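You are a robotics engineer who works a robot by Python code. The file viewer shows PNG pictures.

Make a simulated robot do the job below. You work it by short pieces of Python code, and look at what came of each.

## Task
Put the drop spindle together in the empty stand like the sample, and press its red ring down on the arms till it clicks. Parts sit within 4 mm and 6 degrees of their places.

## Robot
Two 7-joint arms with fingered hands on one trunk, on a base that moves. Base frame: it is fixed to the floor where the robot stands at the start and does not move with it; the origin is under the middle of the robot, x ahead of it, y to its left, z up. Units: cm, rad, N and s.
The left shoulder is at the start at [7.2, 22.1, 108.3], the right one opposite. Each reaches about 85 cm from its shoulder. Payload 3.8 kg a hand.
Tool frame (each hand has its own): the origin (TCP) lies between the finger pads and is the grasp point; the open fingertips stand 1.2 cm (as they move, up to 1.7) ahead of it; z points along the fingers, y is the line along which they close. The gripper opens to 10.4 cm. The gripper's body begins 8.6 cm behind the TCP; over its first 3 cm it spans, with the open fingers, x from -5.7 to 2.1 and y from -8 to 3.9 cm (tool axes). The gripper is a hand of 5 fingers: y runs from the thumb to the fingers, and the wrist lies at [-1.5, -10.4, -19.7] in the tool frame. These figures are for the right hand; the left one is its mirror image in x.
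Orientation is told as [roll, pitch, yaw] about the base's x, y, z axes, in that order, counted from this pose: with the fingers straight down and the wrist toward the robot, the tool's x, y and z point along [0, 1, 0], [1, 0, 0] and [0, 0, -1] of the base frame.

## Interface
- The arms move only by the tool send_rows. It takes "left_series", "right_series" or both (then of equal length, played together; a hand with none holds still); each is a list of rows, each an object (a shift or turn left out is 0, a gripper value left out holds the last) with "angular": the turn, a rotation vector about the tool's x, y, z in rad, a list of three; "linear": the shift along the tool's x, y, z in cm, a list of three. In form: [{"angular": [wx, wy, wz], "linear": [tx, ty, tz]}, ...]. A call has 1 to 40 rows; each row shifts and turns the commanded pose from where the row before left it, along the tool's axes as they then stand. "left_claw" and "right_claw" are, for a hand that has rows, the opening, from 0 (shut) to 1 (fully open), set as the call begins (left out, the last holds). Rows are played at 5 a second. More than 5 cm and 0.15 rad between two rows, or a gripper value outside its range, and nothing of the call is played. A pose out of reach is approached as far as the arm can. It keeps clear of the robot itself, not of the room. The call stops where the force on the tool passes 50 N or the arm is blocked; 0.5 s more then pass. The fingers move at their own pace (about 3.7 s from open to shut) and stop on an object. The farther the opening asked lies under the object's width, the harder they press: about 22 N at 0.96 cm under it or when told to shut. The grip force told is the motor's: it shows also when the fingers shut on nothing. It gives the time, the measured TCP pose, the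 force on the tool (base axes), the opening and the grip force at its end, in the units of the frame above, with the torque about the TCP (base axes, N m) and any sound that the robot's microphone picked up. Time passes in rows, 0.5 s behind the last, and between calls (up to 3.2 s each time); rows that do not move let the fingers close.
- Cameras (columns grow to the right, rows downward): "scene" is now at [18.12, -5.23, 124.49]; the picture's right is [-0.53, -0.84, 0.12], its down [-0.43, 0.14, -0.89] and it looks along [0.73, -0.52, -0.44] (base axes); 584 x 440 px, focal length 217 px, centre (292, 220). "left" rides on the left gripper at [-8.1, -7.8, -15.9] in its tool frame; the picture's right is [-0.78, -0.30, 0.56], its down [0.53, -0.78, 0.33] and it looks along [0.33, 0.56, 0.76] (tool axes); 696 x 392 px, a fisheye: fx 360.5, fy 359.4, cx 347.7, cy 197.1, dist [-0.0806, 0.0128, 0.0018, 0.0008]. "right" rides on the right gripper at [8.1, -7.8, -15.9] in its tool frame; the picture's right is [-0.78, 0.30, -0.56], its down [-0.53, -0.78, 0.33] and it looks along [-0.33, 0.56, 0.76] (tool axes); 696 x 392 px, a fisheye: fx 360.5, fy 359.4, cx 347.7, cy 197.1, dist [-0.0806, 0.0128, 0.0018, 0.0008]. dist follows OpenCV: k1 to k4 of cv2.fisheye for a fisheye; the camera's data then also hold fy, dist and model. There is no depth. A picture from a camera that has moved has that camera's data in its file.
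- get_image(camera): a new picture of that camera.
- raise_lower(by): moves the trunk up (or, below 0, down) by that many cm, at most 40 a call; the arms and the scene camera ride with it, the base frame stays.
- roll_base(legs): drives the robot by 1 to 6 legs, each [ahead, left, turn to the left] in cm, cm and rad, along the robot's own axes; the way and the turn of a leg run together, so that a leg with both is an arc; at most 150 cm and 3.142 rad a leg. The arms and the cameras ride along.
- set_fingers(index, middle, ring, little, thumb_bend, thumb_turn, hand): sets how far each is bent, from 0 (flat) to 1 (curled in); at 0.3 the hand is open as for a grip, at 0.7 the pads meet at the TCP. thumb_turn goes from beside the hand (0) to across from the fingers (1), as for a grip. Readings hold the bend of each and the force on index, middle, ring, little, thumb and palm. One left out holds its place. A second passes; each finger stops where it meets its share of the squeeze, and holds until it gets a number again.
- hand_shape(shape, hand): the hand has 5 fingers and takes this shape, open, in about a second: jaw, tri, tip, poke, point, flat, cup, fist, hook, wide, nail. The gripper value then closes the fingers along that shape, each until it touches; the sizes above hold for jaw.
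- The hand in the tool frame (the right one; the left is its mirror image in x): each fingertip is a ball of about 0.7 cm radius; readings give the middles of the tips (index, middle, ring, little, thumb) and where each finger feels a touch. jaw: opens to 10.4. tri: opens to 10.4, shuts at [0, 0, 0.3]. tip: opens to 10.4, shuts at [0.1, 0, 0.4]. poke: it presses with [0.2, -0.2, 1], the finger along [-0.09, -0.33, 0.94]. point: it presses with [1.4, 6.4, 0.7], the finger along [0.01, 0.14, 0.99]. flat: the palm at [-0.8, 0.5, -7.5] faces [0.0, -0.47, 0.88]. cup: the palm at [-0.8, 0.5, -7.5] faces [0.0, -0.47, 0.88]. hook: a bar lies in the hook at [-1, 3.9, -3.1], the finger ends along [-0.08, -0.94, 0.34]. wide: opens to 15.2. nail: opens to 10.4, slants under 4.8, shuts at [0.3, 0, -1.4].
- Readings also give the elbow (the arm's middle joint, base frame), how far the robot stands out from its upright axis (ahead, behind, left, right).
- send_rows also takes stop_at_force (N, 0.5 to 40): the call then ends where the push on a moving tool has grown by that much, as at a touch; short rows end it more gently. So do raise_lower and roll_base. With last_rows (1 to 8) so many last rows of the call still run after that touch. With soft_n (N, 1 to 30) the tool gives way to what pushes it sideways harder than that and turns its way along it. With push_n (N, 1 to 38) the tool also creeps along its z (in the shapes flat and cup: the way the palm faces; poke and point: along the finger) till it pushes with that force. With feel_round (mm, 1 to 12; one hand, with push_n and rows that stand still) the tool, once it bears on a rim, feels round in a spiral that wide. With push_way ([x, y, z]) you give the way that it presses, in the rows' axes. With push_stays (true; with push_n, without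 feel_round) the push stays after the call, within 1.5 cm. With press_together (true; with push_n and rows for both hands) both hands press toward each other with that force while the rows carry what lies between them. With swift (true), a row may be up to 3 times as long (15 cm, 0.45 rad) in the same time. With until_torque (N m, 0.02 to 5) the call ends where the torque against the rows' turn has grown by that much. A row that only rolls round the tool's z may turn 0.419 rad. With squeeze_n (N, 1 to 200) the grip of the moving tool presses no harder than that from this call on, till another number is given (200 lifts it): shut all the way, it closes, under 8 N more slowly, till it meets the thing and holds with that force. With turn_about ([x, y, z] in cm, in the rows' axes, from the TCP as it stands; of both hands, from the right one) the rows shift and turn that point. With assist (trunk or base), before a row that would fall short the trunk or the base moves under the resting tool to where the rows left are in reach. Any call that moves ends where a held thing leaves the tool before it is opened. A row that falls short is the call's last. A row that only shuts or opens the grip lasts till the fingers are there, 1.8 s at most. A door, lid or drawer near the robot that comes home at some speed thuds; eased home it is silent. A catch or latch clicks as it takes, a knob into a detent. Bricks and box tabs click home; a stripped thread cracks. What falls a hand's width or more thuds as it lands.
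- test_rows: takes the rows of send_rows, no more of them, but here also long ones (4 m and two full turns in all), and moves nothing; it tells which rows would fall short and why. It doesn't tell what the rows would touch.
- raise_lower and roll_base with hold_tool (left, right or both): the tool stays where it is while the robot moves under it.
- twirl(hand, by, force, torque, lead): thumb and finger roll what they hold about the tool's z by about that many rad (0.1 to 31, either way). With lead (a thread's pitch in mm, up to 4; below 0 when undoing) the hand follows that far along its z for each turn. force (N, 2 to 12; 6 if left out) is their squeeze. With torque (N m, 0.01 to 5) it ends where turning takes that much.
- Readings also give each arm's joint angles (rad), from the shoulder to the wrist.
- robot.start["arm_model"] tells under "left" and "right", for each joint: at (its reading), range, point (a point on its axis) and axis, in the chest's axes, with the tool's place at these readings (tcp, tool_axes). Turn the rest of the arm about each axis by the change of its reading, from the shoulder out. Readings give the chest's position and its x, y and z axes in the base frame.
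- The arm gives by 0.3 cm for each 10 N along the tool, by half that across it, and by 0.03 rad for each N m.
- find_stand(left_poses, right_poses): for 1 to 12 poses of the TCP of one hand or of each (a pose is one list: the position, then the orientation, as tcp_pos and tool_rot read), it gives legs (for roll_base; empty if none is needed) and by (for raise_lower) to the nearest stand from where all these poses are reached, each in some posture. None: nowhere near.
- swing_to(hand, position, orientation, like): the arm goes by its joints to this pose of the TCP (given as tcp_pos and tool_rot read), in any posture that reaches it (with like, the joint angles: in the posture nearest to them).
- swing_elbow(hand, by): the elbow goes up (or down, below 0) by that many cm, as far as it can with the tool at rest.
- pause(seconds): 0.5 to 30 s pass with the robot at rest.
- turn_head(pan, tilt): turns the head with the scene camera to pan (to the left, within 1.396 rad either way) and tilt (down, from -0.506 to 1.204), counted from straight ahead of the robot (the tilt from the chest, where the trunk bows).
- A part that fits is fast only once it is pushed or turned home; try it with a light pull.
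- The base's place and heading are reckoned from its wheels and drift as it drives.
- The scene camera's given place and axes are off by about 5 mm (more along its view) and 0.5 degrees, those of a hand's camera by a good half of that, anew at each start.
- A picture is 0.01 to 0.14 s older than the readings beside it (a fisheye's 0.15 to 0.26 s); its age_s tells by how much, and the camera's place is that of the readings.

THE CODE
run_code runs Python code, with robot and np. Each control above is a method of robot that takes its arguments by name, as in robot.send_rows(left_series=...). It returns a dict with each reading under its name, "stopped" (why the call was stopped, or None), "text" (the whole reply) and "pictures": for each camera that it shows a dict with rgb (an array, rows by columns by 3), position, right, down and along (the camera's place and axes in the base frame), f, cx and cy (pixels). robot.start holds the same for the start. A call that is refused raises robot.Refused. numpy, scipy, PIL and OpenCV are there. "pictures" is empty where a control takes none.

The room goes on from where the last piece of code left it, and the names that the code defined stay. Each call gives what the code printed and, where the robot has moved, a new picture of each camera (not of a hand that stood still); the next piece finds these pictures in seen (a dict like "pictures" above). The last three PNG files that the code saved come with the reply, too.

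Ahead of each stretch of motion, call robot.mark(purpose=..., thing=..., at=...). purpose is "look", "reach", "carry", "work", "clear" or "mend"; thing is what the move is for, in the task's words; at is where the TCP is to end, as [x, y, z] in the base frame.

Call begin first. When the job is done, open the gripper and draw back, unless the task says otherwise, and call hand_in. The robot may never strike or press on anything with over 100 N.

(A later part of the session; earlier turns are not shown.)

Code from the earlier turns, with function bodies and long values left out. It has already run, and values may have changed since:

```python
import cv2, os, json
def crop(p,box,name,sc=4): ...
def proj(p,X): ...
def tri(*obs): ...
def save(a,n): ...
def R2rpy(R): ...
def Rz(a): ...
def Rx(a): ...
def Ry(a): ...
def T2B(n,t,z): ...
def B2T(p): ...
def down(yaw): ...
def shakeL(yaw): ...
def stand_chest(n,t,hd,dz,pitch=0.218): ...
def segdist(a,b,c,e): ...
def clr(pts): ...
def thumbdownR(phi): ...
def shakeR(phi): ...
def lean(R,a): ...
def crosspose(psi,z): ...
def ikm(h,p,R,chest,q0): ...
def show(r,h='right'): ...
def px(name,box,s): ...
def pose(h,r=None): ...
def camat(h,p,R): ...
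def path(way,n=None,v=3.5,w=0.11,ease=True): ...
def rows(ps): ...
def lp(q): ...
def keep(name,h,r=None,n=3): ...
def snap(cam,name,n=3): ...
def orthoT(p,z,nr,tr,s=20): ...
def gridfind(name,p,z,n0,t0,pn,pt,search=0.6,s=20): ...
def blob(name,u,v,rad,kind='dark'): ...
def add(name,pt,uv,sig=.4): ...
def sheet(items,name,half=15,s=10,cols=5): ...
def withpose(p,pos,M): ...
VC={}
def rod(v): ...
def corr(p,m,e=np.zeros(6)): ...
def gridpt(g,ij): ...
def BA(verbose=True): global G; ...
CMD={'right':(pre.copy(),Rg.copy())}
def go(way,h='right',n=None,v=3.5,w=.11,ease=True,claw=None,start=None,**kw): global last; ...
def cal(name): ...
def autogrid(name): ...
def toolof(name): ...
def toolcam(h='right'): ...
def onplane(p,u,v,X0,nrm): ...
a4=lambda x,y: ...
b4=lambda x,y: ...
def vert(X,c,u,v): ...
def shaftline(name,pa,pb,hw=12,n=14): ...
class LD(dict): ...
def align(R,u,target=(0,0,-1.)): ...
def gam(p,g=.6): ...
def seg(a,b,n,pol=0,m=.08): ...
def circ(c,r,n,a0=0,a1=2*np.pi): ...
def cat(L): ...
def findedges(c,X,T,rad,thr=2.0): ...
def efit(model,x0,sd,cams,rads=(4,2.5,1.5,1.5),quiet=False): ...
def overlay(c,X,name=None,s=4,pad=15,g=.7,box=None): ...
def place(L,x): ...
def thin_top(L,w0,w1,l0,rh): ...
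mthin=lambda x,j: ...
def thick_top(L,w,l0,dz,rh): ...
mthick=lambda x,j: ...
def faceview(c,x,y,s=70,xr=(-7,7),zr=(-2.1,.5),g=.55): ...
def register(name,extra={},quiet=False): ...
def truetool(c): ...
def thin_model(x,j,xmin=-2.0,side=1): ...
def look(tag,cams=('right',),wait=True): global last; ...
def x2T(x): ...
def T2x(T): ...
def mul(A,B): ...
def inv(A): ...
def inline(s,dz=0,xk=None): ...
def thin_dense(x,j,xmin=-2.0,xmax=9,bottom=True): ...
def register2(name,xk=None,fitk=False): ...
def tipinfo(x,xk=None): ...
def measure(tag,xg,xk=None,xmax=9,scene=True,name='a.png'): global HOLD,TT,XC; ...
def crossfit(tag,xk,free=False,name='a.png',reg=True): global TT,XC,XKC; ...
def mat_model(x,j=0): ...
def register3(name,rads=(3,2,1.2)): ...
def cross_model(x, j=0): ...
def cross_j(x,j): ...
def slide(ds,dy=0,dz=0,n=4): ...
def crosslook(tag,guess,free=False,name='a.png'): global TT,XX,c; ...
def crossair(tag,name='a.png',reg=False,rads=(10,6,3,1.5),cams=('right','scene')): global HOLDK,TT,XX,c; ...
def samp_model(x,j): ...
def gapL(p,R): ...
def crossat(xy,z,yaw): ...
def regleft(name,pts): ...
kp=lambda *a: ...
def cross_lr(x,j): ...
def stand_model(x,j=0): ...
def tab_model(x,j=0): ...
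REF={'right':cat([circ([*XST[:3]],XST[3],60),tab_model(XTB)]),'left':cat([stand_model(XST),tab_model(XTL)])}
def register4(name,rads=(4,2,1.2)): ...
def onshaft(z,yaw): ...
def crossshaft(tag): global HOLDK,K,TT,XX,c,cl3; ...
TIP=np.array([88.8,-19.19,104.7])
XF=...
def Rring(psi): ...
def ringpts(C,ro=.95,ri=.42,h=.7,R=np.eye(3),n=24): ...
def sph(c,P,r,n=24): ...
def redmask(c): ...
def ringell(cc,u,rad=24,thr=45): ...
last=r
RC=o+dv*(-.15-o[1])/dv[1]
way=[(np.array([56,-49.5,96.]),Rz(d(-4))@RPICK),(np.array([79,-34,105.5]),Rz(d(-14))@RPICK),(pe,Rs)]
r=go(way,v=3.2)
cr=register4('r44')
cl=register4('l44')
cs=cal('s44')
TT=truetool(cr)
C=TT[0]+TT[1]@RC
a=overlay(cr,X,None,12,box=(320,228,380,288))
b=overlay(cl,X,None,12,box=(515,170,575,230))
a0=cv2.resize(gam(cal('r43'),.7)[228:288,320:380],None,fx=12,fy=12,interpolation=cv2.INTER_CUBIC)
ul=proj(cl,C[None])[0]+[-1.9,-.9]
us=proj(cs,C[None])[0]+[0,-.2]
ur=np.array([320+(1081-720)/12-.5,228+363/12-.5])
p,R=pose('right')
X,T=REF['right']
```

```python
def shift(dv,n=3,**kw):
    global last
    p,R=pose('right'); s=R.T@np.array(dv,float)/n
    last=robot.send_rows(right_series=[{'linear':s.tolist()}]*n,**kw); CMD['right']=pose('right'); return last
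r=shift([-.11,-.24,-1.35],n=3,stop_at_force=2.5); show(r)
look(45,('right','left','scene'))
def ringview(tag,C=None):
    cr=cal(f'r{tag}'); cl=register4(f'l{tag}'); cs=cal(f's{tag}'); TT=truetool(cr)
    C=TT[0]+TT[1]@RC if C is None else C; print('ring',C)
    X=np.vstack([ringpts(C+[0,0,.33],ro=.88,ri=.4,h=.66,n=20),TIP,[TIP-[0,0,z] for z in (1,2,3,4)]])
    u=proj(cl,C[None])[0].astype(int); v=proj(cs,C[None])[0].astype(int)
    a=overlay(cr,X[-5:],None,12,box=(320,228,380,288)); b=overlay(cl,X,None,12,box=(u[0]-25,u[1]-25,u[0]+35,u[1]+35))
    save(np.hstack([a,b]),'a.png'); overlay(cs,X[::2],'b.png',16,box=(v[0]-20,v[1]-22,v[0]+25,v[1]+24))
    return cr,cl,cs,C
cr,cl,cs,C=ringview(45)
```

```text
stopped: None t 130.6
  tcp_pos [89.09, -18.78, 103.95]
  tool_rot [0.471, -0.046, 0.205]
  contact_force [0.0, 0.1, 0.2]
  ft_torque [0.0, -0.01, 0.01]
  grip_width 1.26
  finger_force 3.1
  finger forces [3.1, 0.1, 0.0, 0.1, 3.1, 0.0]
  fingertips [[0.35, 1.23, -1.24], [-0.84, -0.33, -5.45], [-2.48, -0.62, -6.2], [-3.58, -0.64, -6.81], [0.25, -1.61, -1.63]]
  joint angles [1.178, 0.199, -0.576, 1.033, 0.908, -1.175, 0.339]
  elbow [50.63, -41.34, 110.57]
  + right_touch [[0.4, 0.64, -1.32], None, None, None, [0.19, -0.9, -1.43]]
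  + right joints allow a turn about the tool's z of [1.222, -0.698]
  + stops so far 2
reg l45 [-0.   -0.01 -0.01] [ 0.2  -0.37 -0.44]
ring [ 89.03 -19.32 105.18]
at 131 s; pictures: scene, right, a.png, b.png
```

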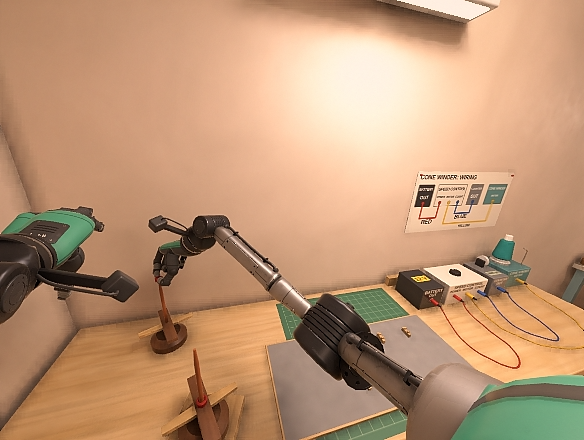

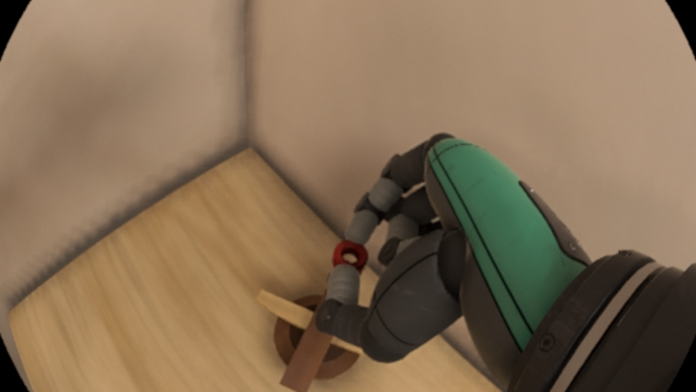

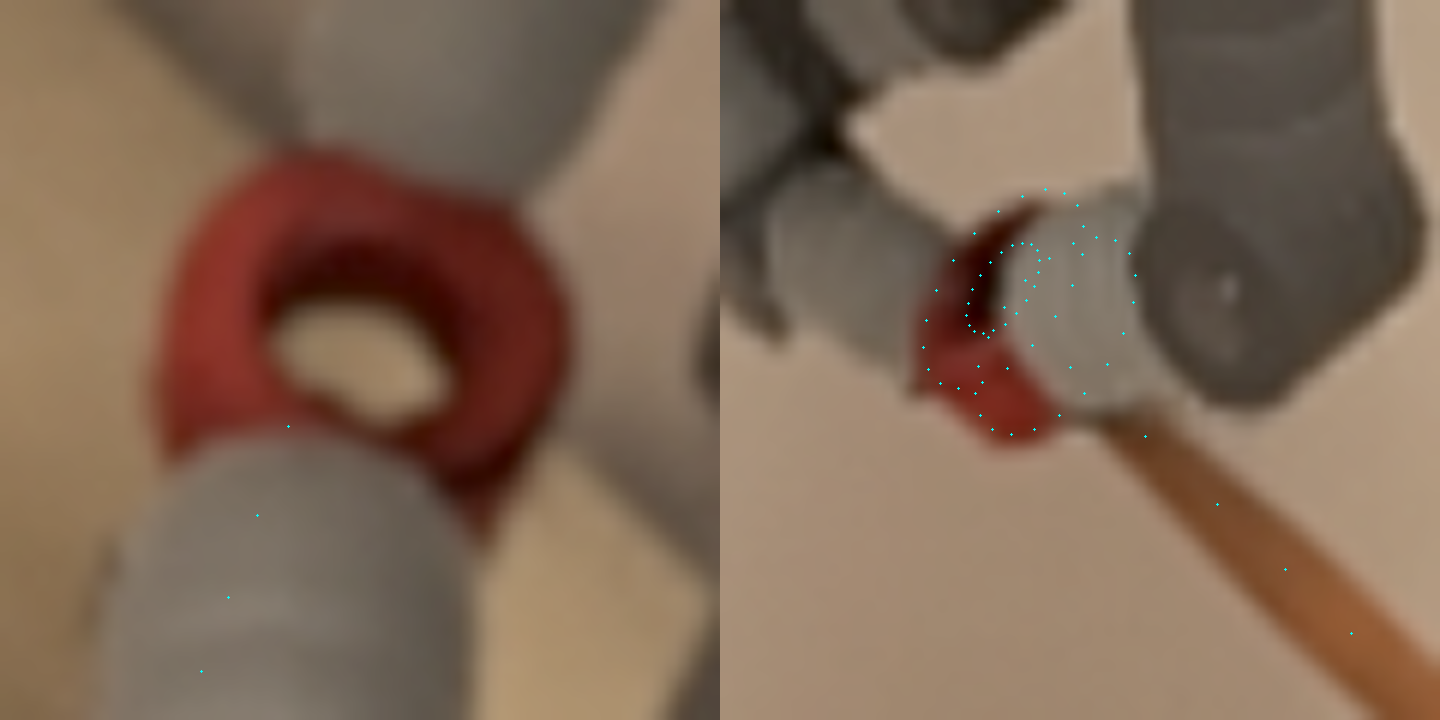

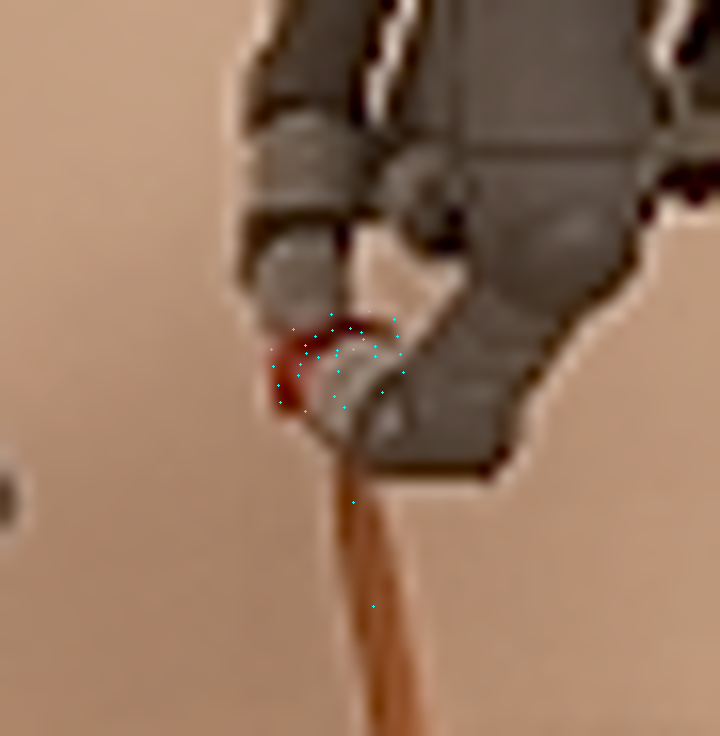

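```python
def shifts(L,**kw):
    global last
    p,R=pose('right')
    last=robot.send_rows(right_series=[{'linear':(R.T@np.array(v,float)).tolist()} for v in L],**kw); CMD['right']=pose('right'); return last
r=shifts([[-.16,.09,-.05],[0,0,-.3],[0,0,-.4],[0,0,-.4]],stop_at_force=2); show(r)
look(46,('right','left','scene'))
cr,cl,cs,C=ringview(46)
```

```text
stopped: None t 132.3
  tcp_pos [88.85, -18.69, 103.02]
  tool_rot [0.471, -0.046, 0.205]
  contact_force [-0.1, 0.1, 0.9]
  ft_torque [0.0, -0.02, 0.0]
  grip_width 1.26
  finger_force 3.1
  finger forces [3.1, 0.1, 0.0, 0.0, 3.1, 0.0]
  fingertips [[0.35, 1.23, -1.24], [-0.84, -0.33, -5.45], [-2.48, -0.62, -6.2], [-3.58, -0.64, -6.81], [0.25, -1.61, -1.63]]
  joint angles [1.15, 0.204, -0.578, 1.051, 0.902, -1.161, 0.34]
  elbow [50.45, -41.35, 109.34]
  + right_touch [[0.42, 0.69, -1.29], None, None, None, [0.21, -0.9, -1.37]]
  + right joints allow a turn about the tool's z of [1.222, -0.698]
  + stops so far 2
reg l46 [-0.01 -0.01 -0.01] [ 0.43 -0.43 -0.78]
ring [ 88.71 -19.05 104.13]
at 133 s; pictures: scene, right, a.png, b.png
```

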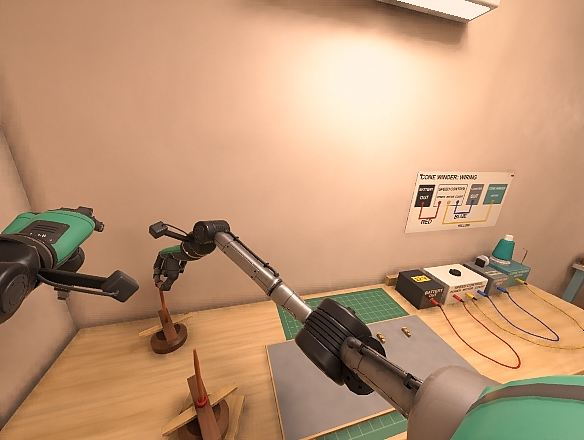

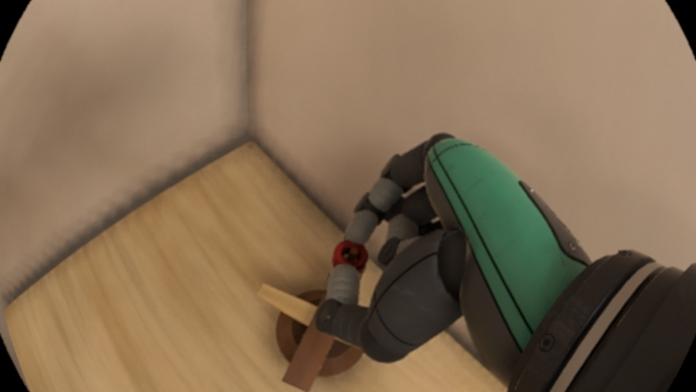

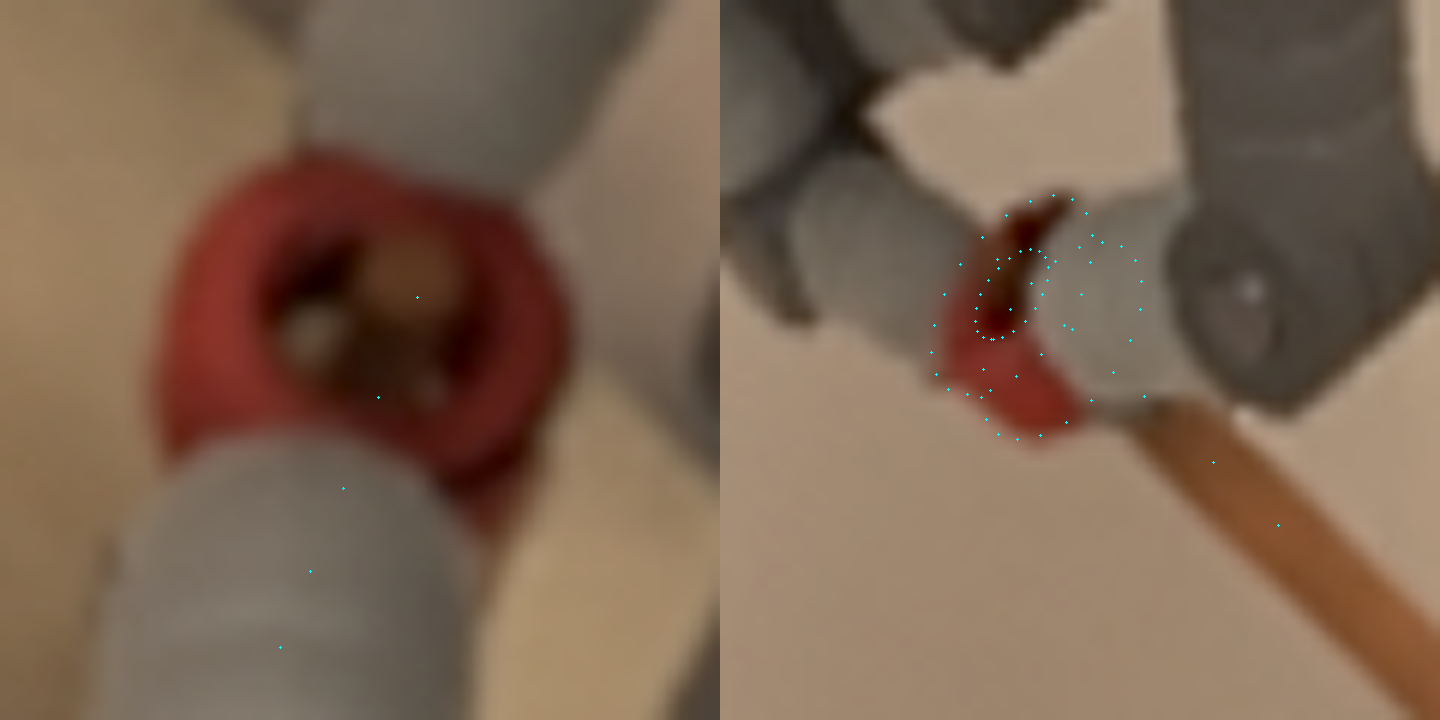

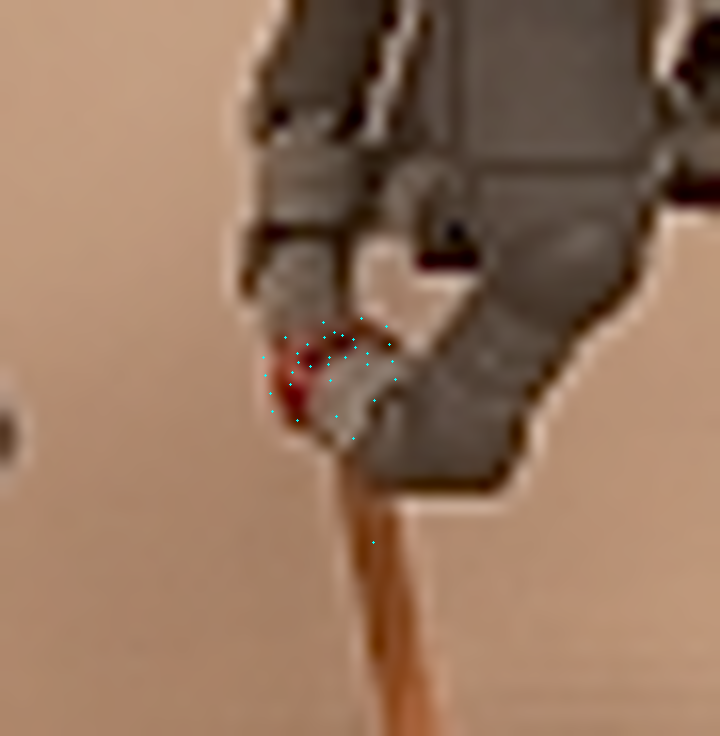

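```python
L=[[0,-.04,-.5]]+[[0,-.003,-.5]]*21
r=shifts(L,stop_at_force=3); show(r)
look(47,('right','left','scene'))
cr,cl,cs,C=ringview(47)
crop(gam(cl,.7),(520,150,680,320),'c.png',6)
```

```text
stopped: None t 137.6
  tcp_pos [88.87, -18.85, 92.01]
  tool_rot [0.471, -0.046, 0.203]
  contact_force [-0.1, -0.4, -0.5]
  ft_torque [0.0, -0.02, -0.03]
  grip_width 1.36
  finger_force 2.9
  finger forces [2.8, 0.0, 0.1, 0.1, 2.7, 0.1]
  fingertips [[0.31, 1.18, -1.36], [-0.76, -0.22, -5.47], [-2.48, -0.62, -6.2], [-3.58, -0.64, -6.81], [0.25, -1.61, -1.63]]
  joint angles [1.012, 0.171, -0.583, 0.932, 0.901, -0.963, 0.206]
  elbow [48.44, -40.9, 105.97]
  + right_touch [[0.37, 0.72, -1.42], None, None, None, [0.29, -0.96, -1.6]]
  + right joints allow a turn about the tool's z of [1.222, -0.524]
  + stops so far 2
reg l47 [ 0.   -0.01 -0.  ] [-0.33 -0.43  0.3 ]
ring [ 88.73 -19.34  93.19]
at 138 s; pictures: scene, right, a.png, b.png, c.png
```

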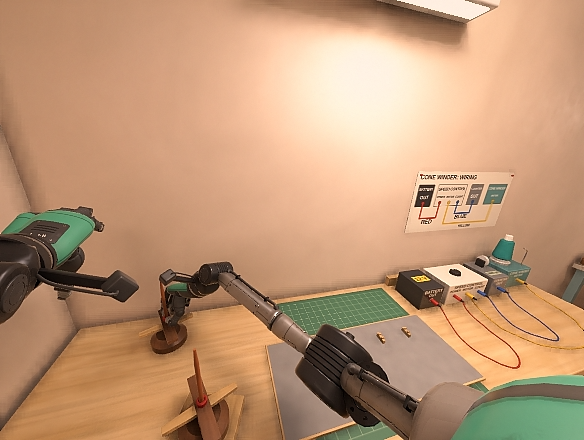

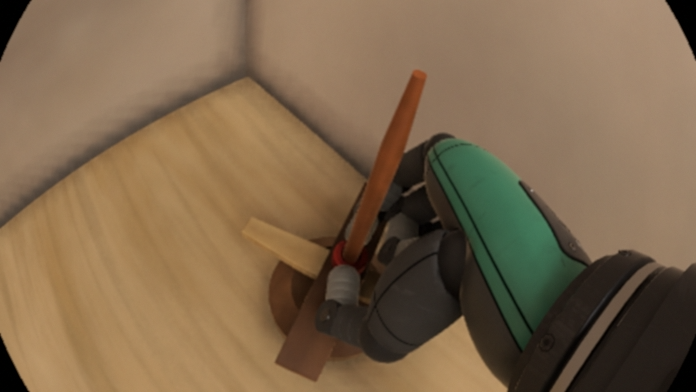

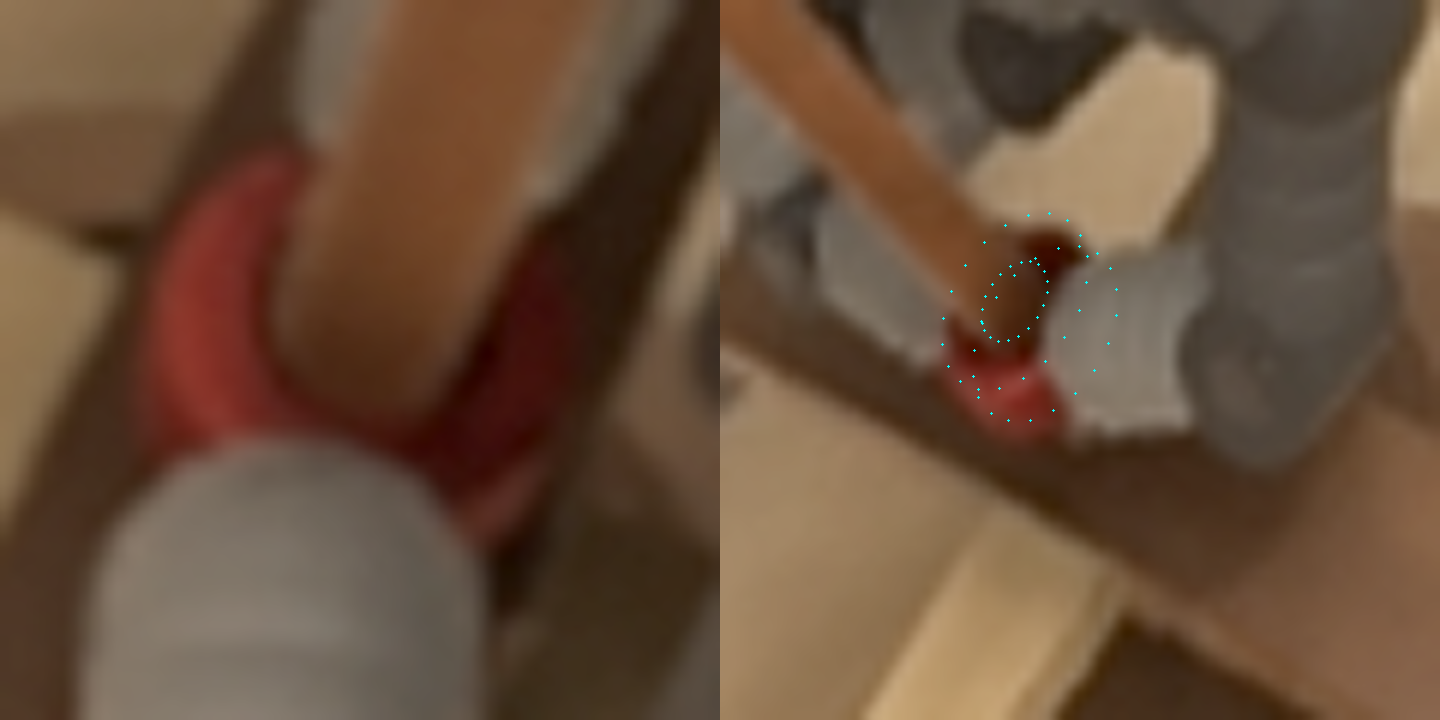

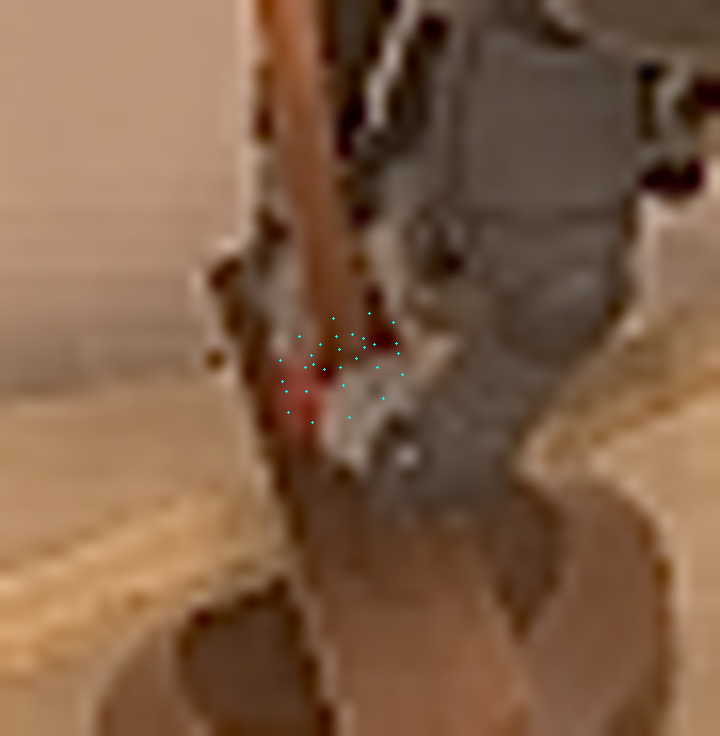

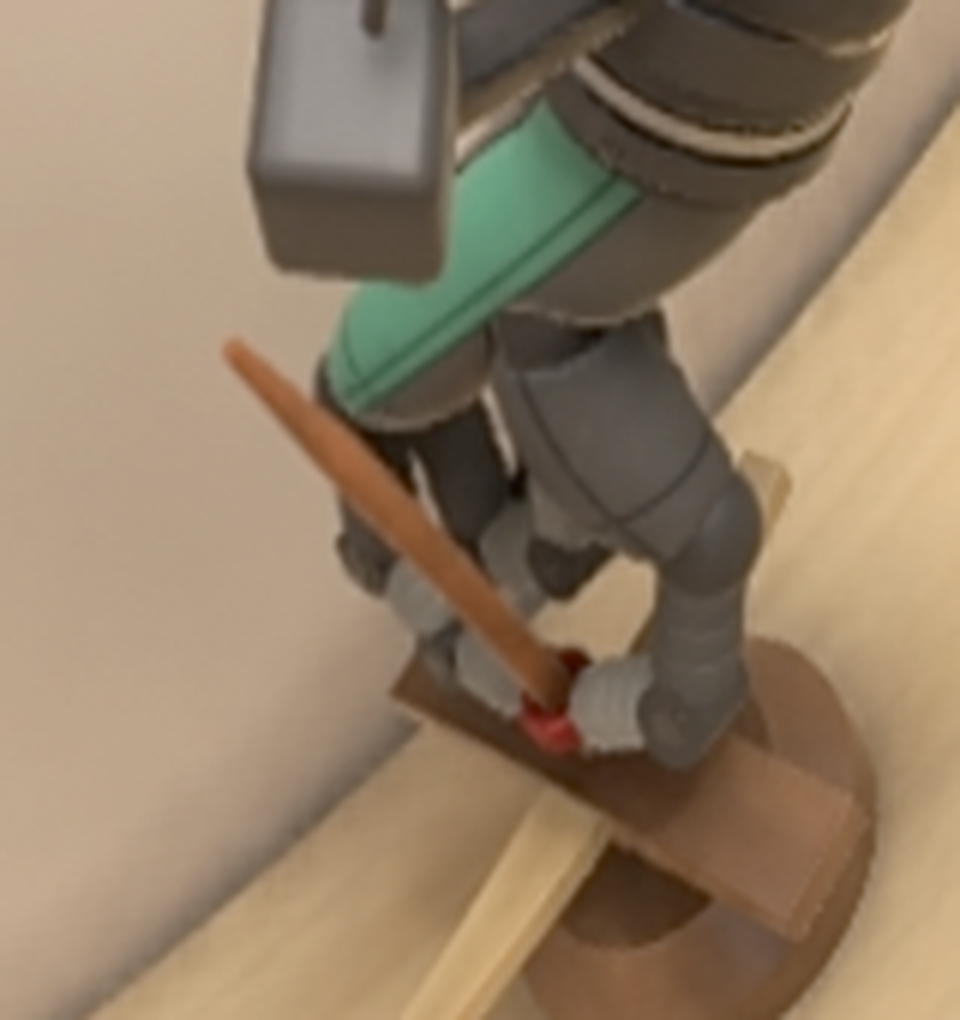

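```python
robot.mark(purpose='work',thing='red ring',at=[88.87,-18.8,90.7])
r=shifts([[0,.01,-.15]]*4+[[0,0,-.12]]*8,stop_at_force=3,right_claw=0,squeeze_n=16); show(r); print(r['text'])
look(48,('right','left','scene'),wait=False)
cr,cl,cs,C=ringview(48)
crop(gam(cl,.7),(520,150,680,320),'c.png',6)
```

```text
stopped: stopped in row 9 (right hand): the force on the tool changed by as much as was asked; the commanded pose now lies on the row's line, as far along as the tool got t 140.5
  tcp_pos [88.88, -18.75, 91.11]
  tool_rot [0.471, -0.046, 0.206]
  contact_force [0.0, 0.7, 0.7]
  ft_torque [0.03, -0.02, 0.04]
  grip_width 1.11
  finger_force 8.4
  finger forces [9.8, 0.0, 0.0, 0.0, 9.6, 0.0]
  fingertips [[0.27, 1.3, -1.27], [-0.85, -0.12, -5.84], [-2.55, -0.39, -6.53], [-3.73, -0.64, -6.98], [0.22, -1.47, -1.46]]
  joint angles [1.007, 0.164, -0.581, 0.908, 0.902, -0.944, 0.187]
  elbow [48.2, -40.35, 106.13]
  + right_touch [[0.19, 0.82, -1.04], None, None, None, [0.12, -0.85, -1.17]]
  + right joints allow a turn about the tool's z of [1.047, -0.524]
  + heard snap
  + stops so far 2
  + stopped in row 9 (right hand) the force on the tool changed by as much as was asked; the commanded pose now lies on the row's line, as far along as the tool got
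time_s: 140.5
left_tcp_pos: [78.07, -9.22, 119.42]
left_tool_rot: [0.431, -0.68, -0.455]
left_contact_force: [0.3, -0.6, -1.0]
left_ft_torque: [-0.03, 0.01, 0.03]
left_grip_width: 10.37
left_finger_force: 0.0
left_shape: jaw
left_bend: [0.3, 0.3, 0.3, 0.3, 0.3, 0.97]
left_finger forces: [0.0, 0.1, 0.0, 0.0, 0.1, 0.0]
left_fingertips: [[-0.53, 5.79, 0.32], [1.05, 5.91, 0.38], [2.78, 5.98, 0.08], [4.27, 5.64, -1.91], [0.0, -5.89, 0.21]]
left_joint angles: [0.719, -0.044, -0.4, 2.072, -0.199, -1.356, -0.045]
left_elbow: [43.34, 4.35, 99.66]
right_tcp_pos: [88.88, -18.75, 91.11]
right_tool_rot: [0.471, -0.046, 0.206]
right_contact_force: [0.0, 0.7, 0.7]
right_ft_torque: [0.03, -0.02, 0.04]
right_grip_width: 1.11
right_finger_force: 8.4
right_shape: nail
right_bend: [0.73, 1.0, 1.0, 1.0, 0.5, 1.0]
right_finger forces: [9.8, 0.0, 0.0, 0.0, 9.6, 0.0]
right_fingertips: [[0.27, 1.3, -1.27], [-0.85, -0.12, -5.84], [-2.55, -0.39, -6.53], [-3.73, -0.64, -6.98], [0.22, -1.47, -1.46]]
right_touch: [[0.19, 0.82, -1.04], -, -, -, [0.12, -0.85, -1.17]]
right_joint angles: [1.007, 0.164, -0.581, 0.908, 0.902, -0.944, 0.187]
right_elbow: [48.2, -40.35, 106.13]
right joints allow a turn about the tool's z of: [1.047, -0.524]
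trunk travel left (down, up): [-28.8, 16.9]
robot x, y, heading: [20.46, -14.98, -0.004]
stands out: [74.0, 36.8, 35.2, 35.3]
chest position: [19.57, -15.25, 121.49]
chest axes: [[0.9971, -0.0007, -0.0765], [0.0007, 1.0, 0.0], [0.0765, 0.0, 0.9971]]
head pan, tilt: [-0.569, 0.272]
heard: snap
stops so far: 2
stopped in row 9 (right hand): the force on the tool changed by as much as was asked; the commanded pose now lies on the row's line, as far along as the tool got
reg l48 [-0.   -0.01 -0.01] [ 0.31  0.01 -0.22]
ring [ 88.72 -19.34  92.22]
at 141 s; pictures: scene, right, a.png, b.png, c.png
```

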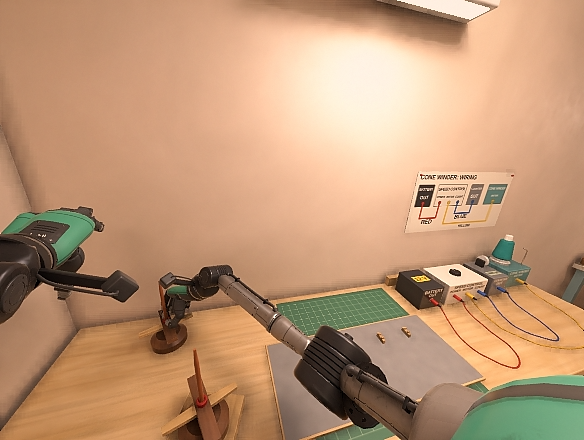

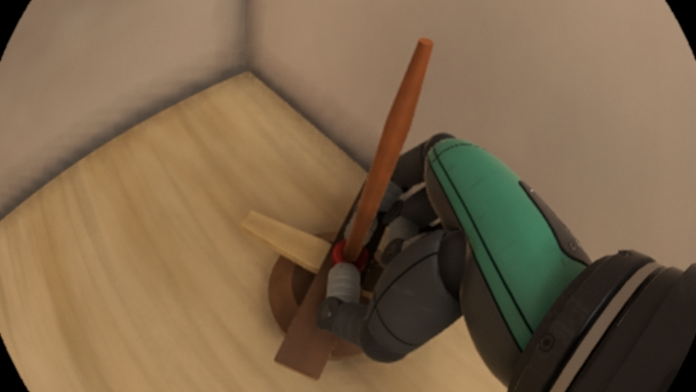

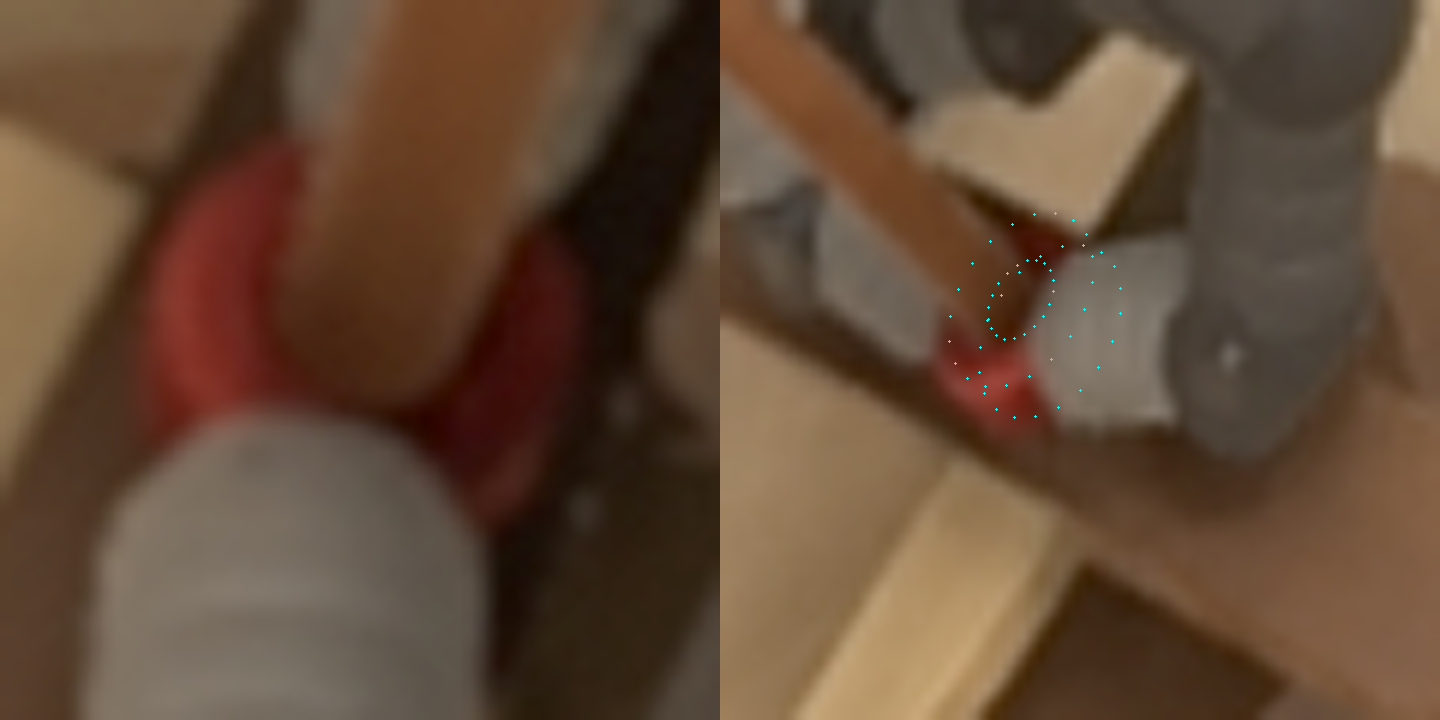

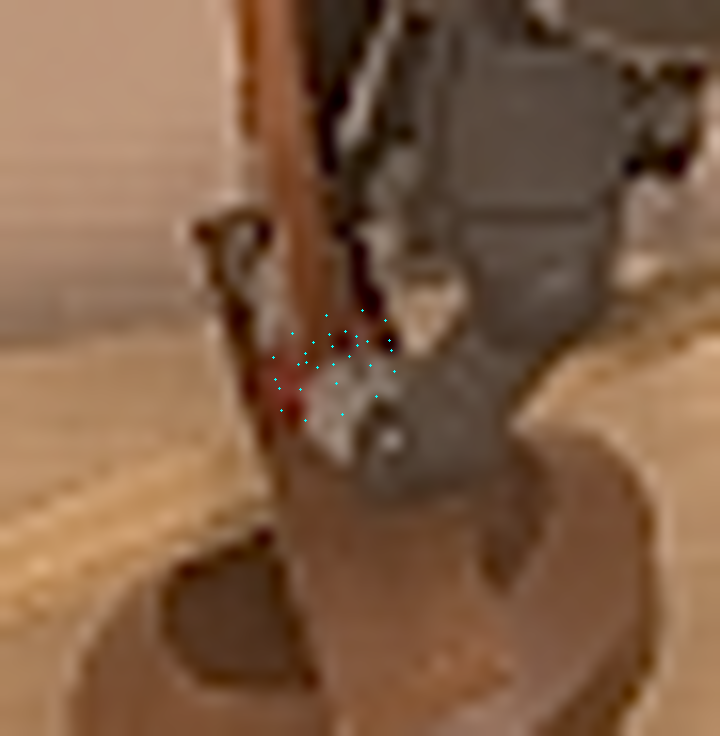

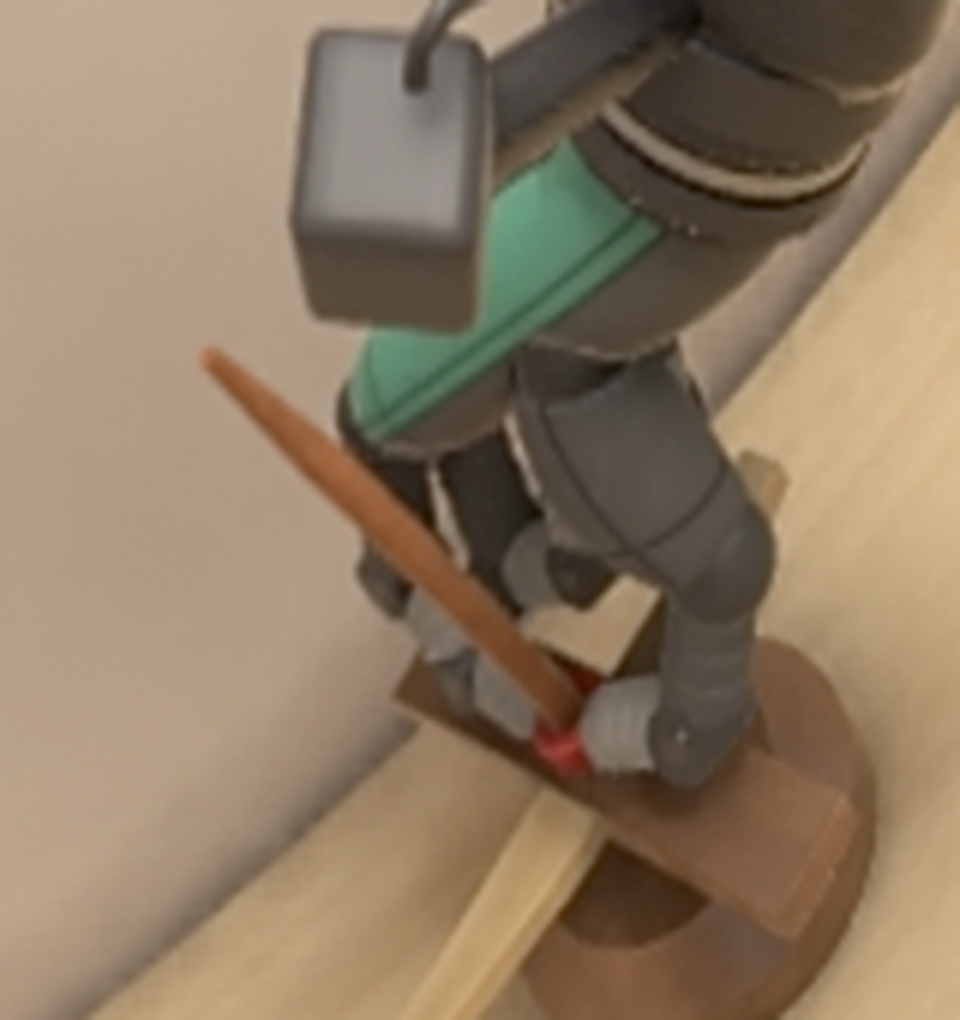

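```python
p,R=pose('right'); dn=(R.T@np.array([0,0,-1.])).tolist()
r=robot.send_rows(right_series=[{'linear':[0,0,0]}]*5,push_n=7,push_way=dn); last=r; show(r)
look(49,('right','left','scene'),wait=False)
cr,cl,cs,C=ringview(49)
crop(gam(cl,.7),(520,150,680,320),'c.png',6)
```

```text
stopped: None t 141.7
  tcp_pos [88.86, -18.72, 91.06]
  tool_rot [0.472, -0.051, 0.206]
  contact_force [0.8, -0.2, 7.1]
  ft_torque [-0.02, 0.1, 0.01]
  grip_width 1.11
  finger_force 16.1
  finger forces [16.4, 0.0, 0.0, 0.0, 16.8, 0.0]
  fingertips [[0.27, 1.3, -1.27], [-0.85, -0.12, -5.84], [-2.55, -0.39, -6.53], [-3.73, -0.64, -6.98], [0.45, -1.52, -1.43]]
  joint angles [1.005, 0.162, -0.581, 0.906, 0.902, -0.937, 0.183]
  elbow [48.33, -40.56, 105.88]
  + left_mean force [0.11, 0.02, 0.14]
  + right_mean force [0.19, -0.39, 5.08]
  + right_touch [[0.06, 0.88, -0.83], None, None, None, [0.1, -1.05, -1.06]]
  + right joints allow a turn about the tool's z of [1.047, -0.524]
  + stops so far 2
reg l49 [-0.03 -0.02  0.01] [ 0.39 -0.38 -0.41]
ring [ 88.75 -19.18  92.11]
at 142 s; pictures: scene, a.png, b.png, c.png
```

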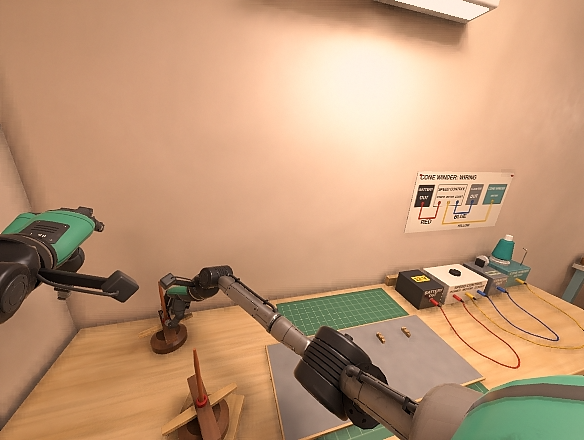

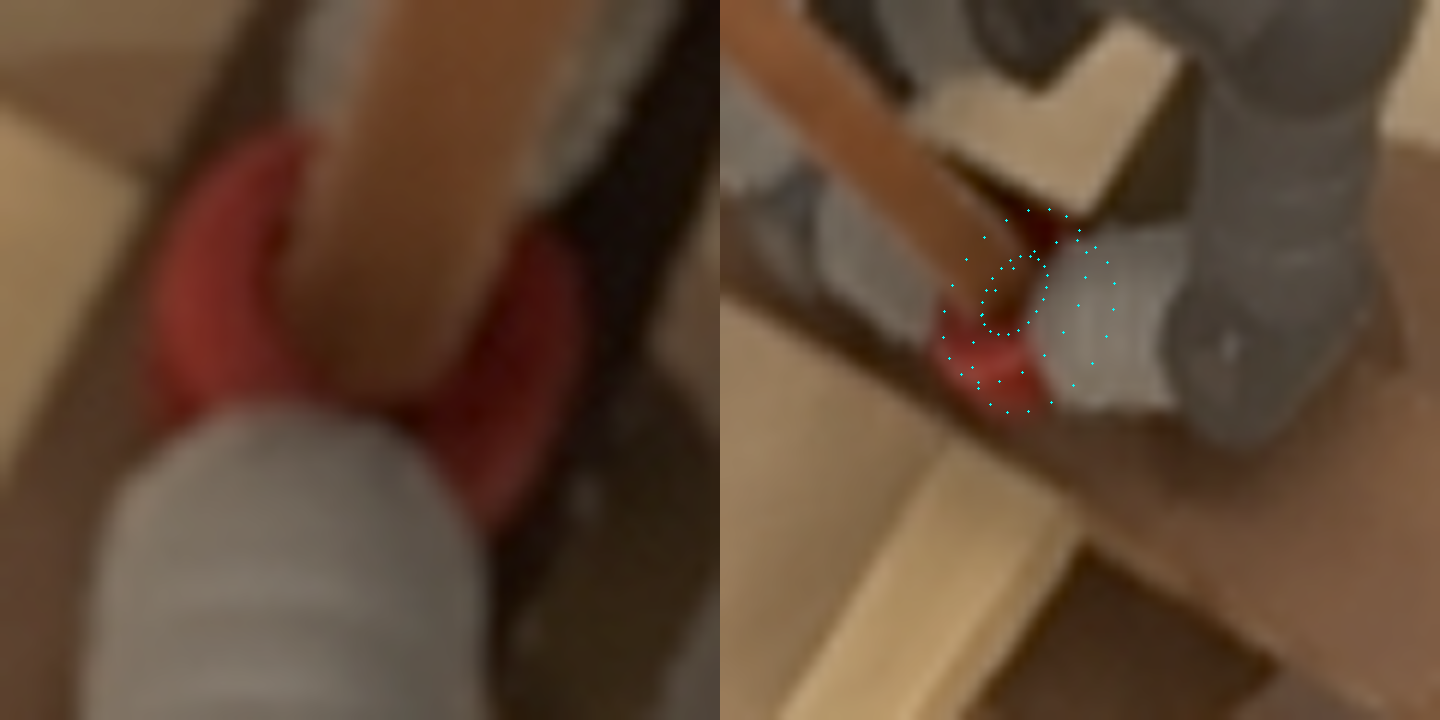

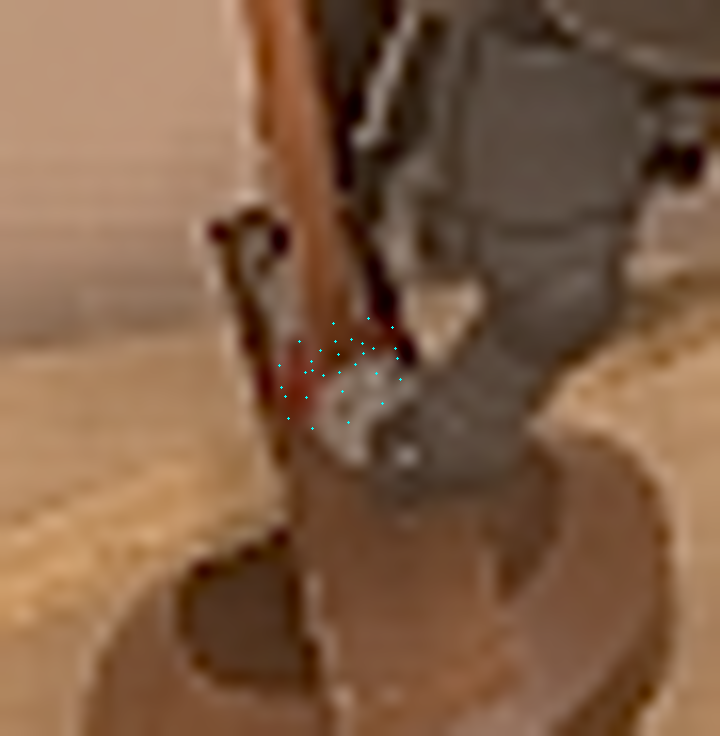

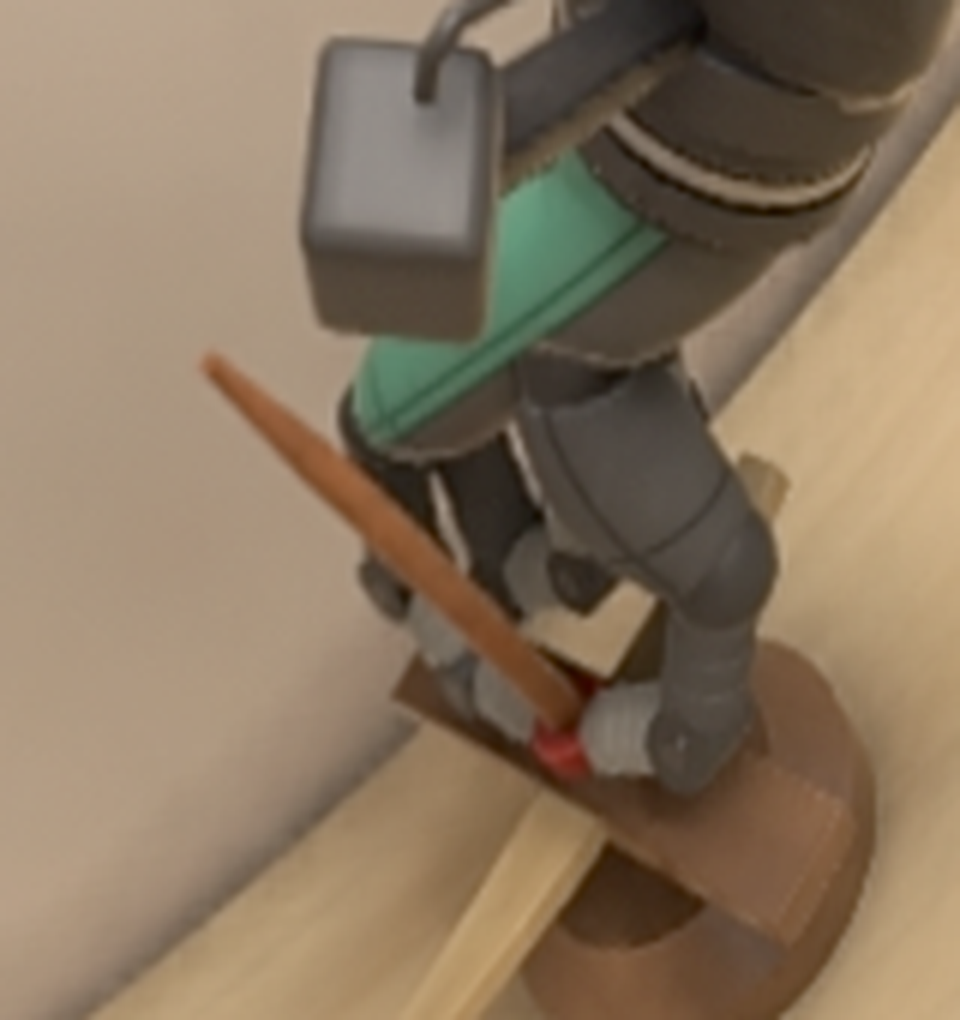

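```python
r=shifts([[0,0,.2]]*3,stop_at_force=10); show(r)
look(50,('right','left','scene'))
A=[cv2.resize(gam(cal(k),.7)[190:320,540:680],None,fx=5,fy=5,interpolation=cv2.INTER_CUBIC) for k in('l49','l50')]; save(np.hstack(A),'a.png')
A=[cv2.resize(gam(cal(k),.7)[20:392,220:460],None,fx=3,fy=3,interpolation=cv2.INTER_CUBIC) for k in('r49','r50')]; save(np.hstack(A),'b.png')
print(last['right_mean force'])
```

```text
stopped: None t 142.8
  tcp_pos [88.89, -18.82, 91.09]
  tool_rot [0.471, -0.044, 0.204]
  contact_force [-0.9, 0.6, 0.2]
  ft_torque [0.0, -0.05, -0.03]
  grip_width 1.06
  finger_force 7.3
  finger forces [8.0, 0.0, 0.0, 0.0, 7.8, 0.0]
  fingertips [[0.3, 1.22, -1.27], [-0.81, -0.14, -5.93], [-2.55, -0.39, -6.53], [-3.72, -0.56, -7.1], [0.28, -1.53, -1.53]]
  joint angles [1.005, 0.164, -0.581, 0.915, 0.899, -0.949, 0.194]
  elbow [48.33, -40.56, 105.88]
  + right_touch [[0.23, 0.76, -1.1], None, None, None, [0.19, -0.86, -1.19]]
  + right joints allow a turn about the tool's z of [1.047, -0.524]
  + stops so far 2
[0.5, 0.19, -0.38]
at 143 s; pictures: scene, a.png, b.png
```

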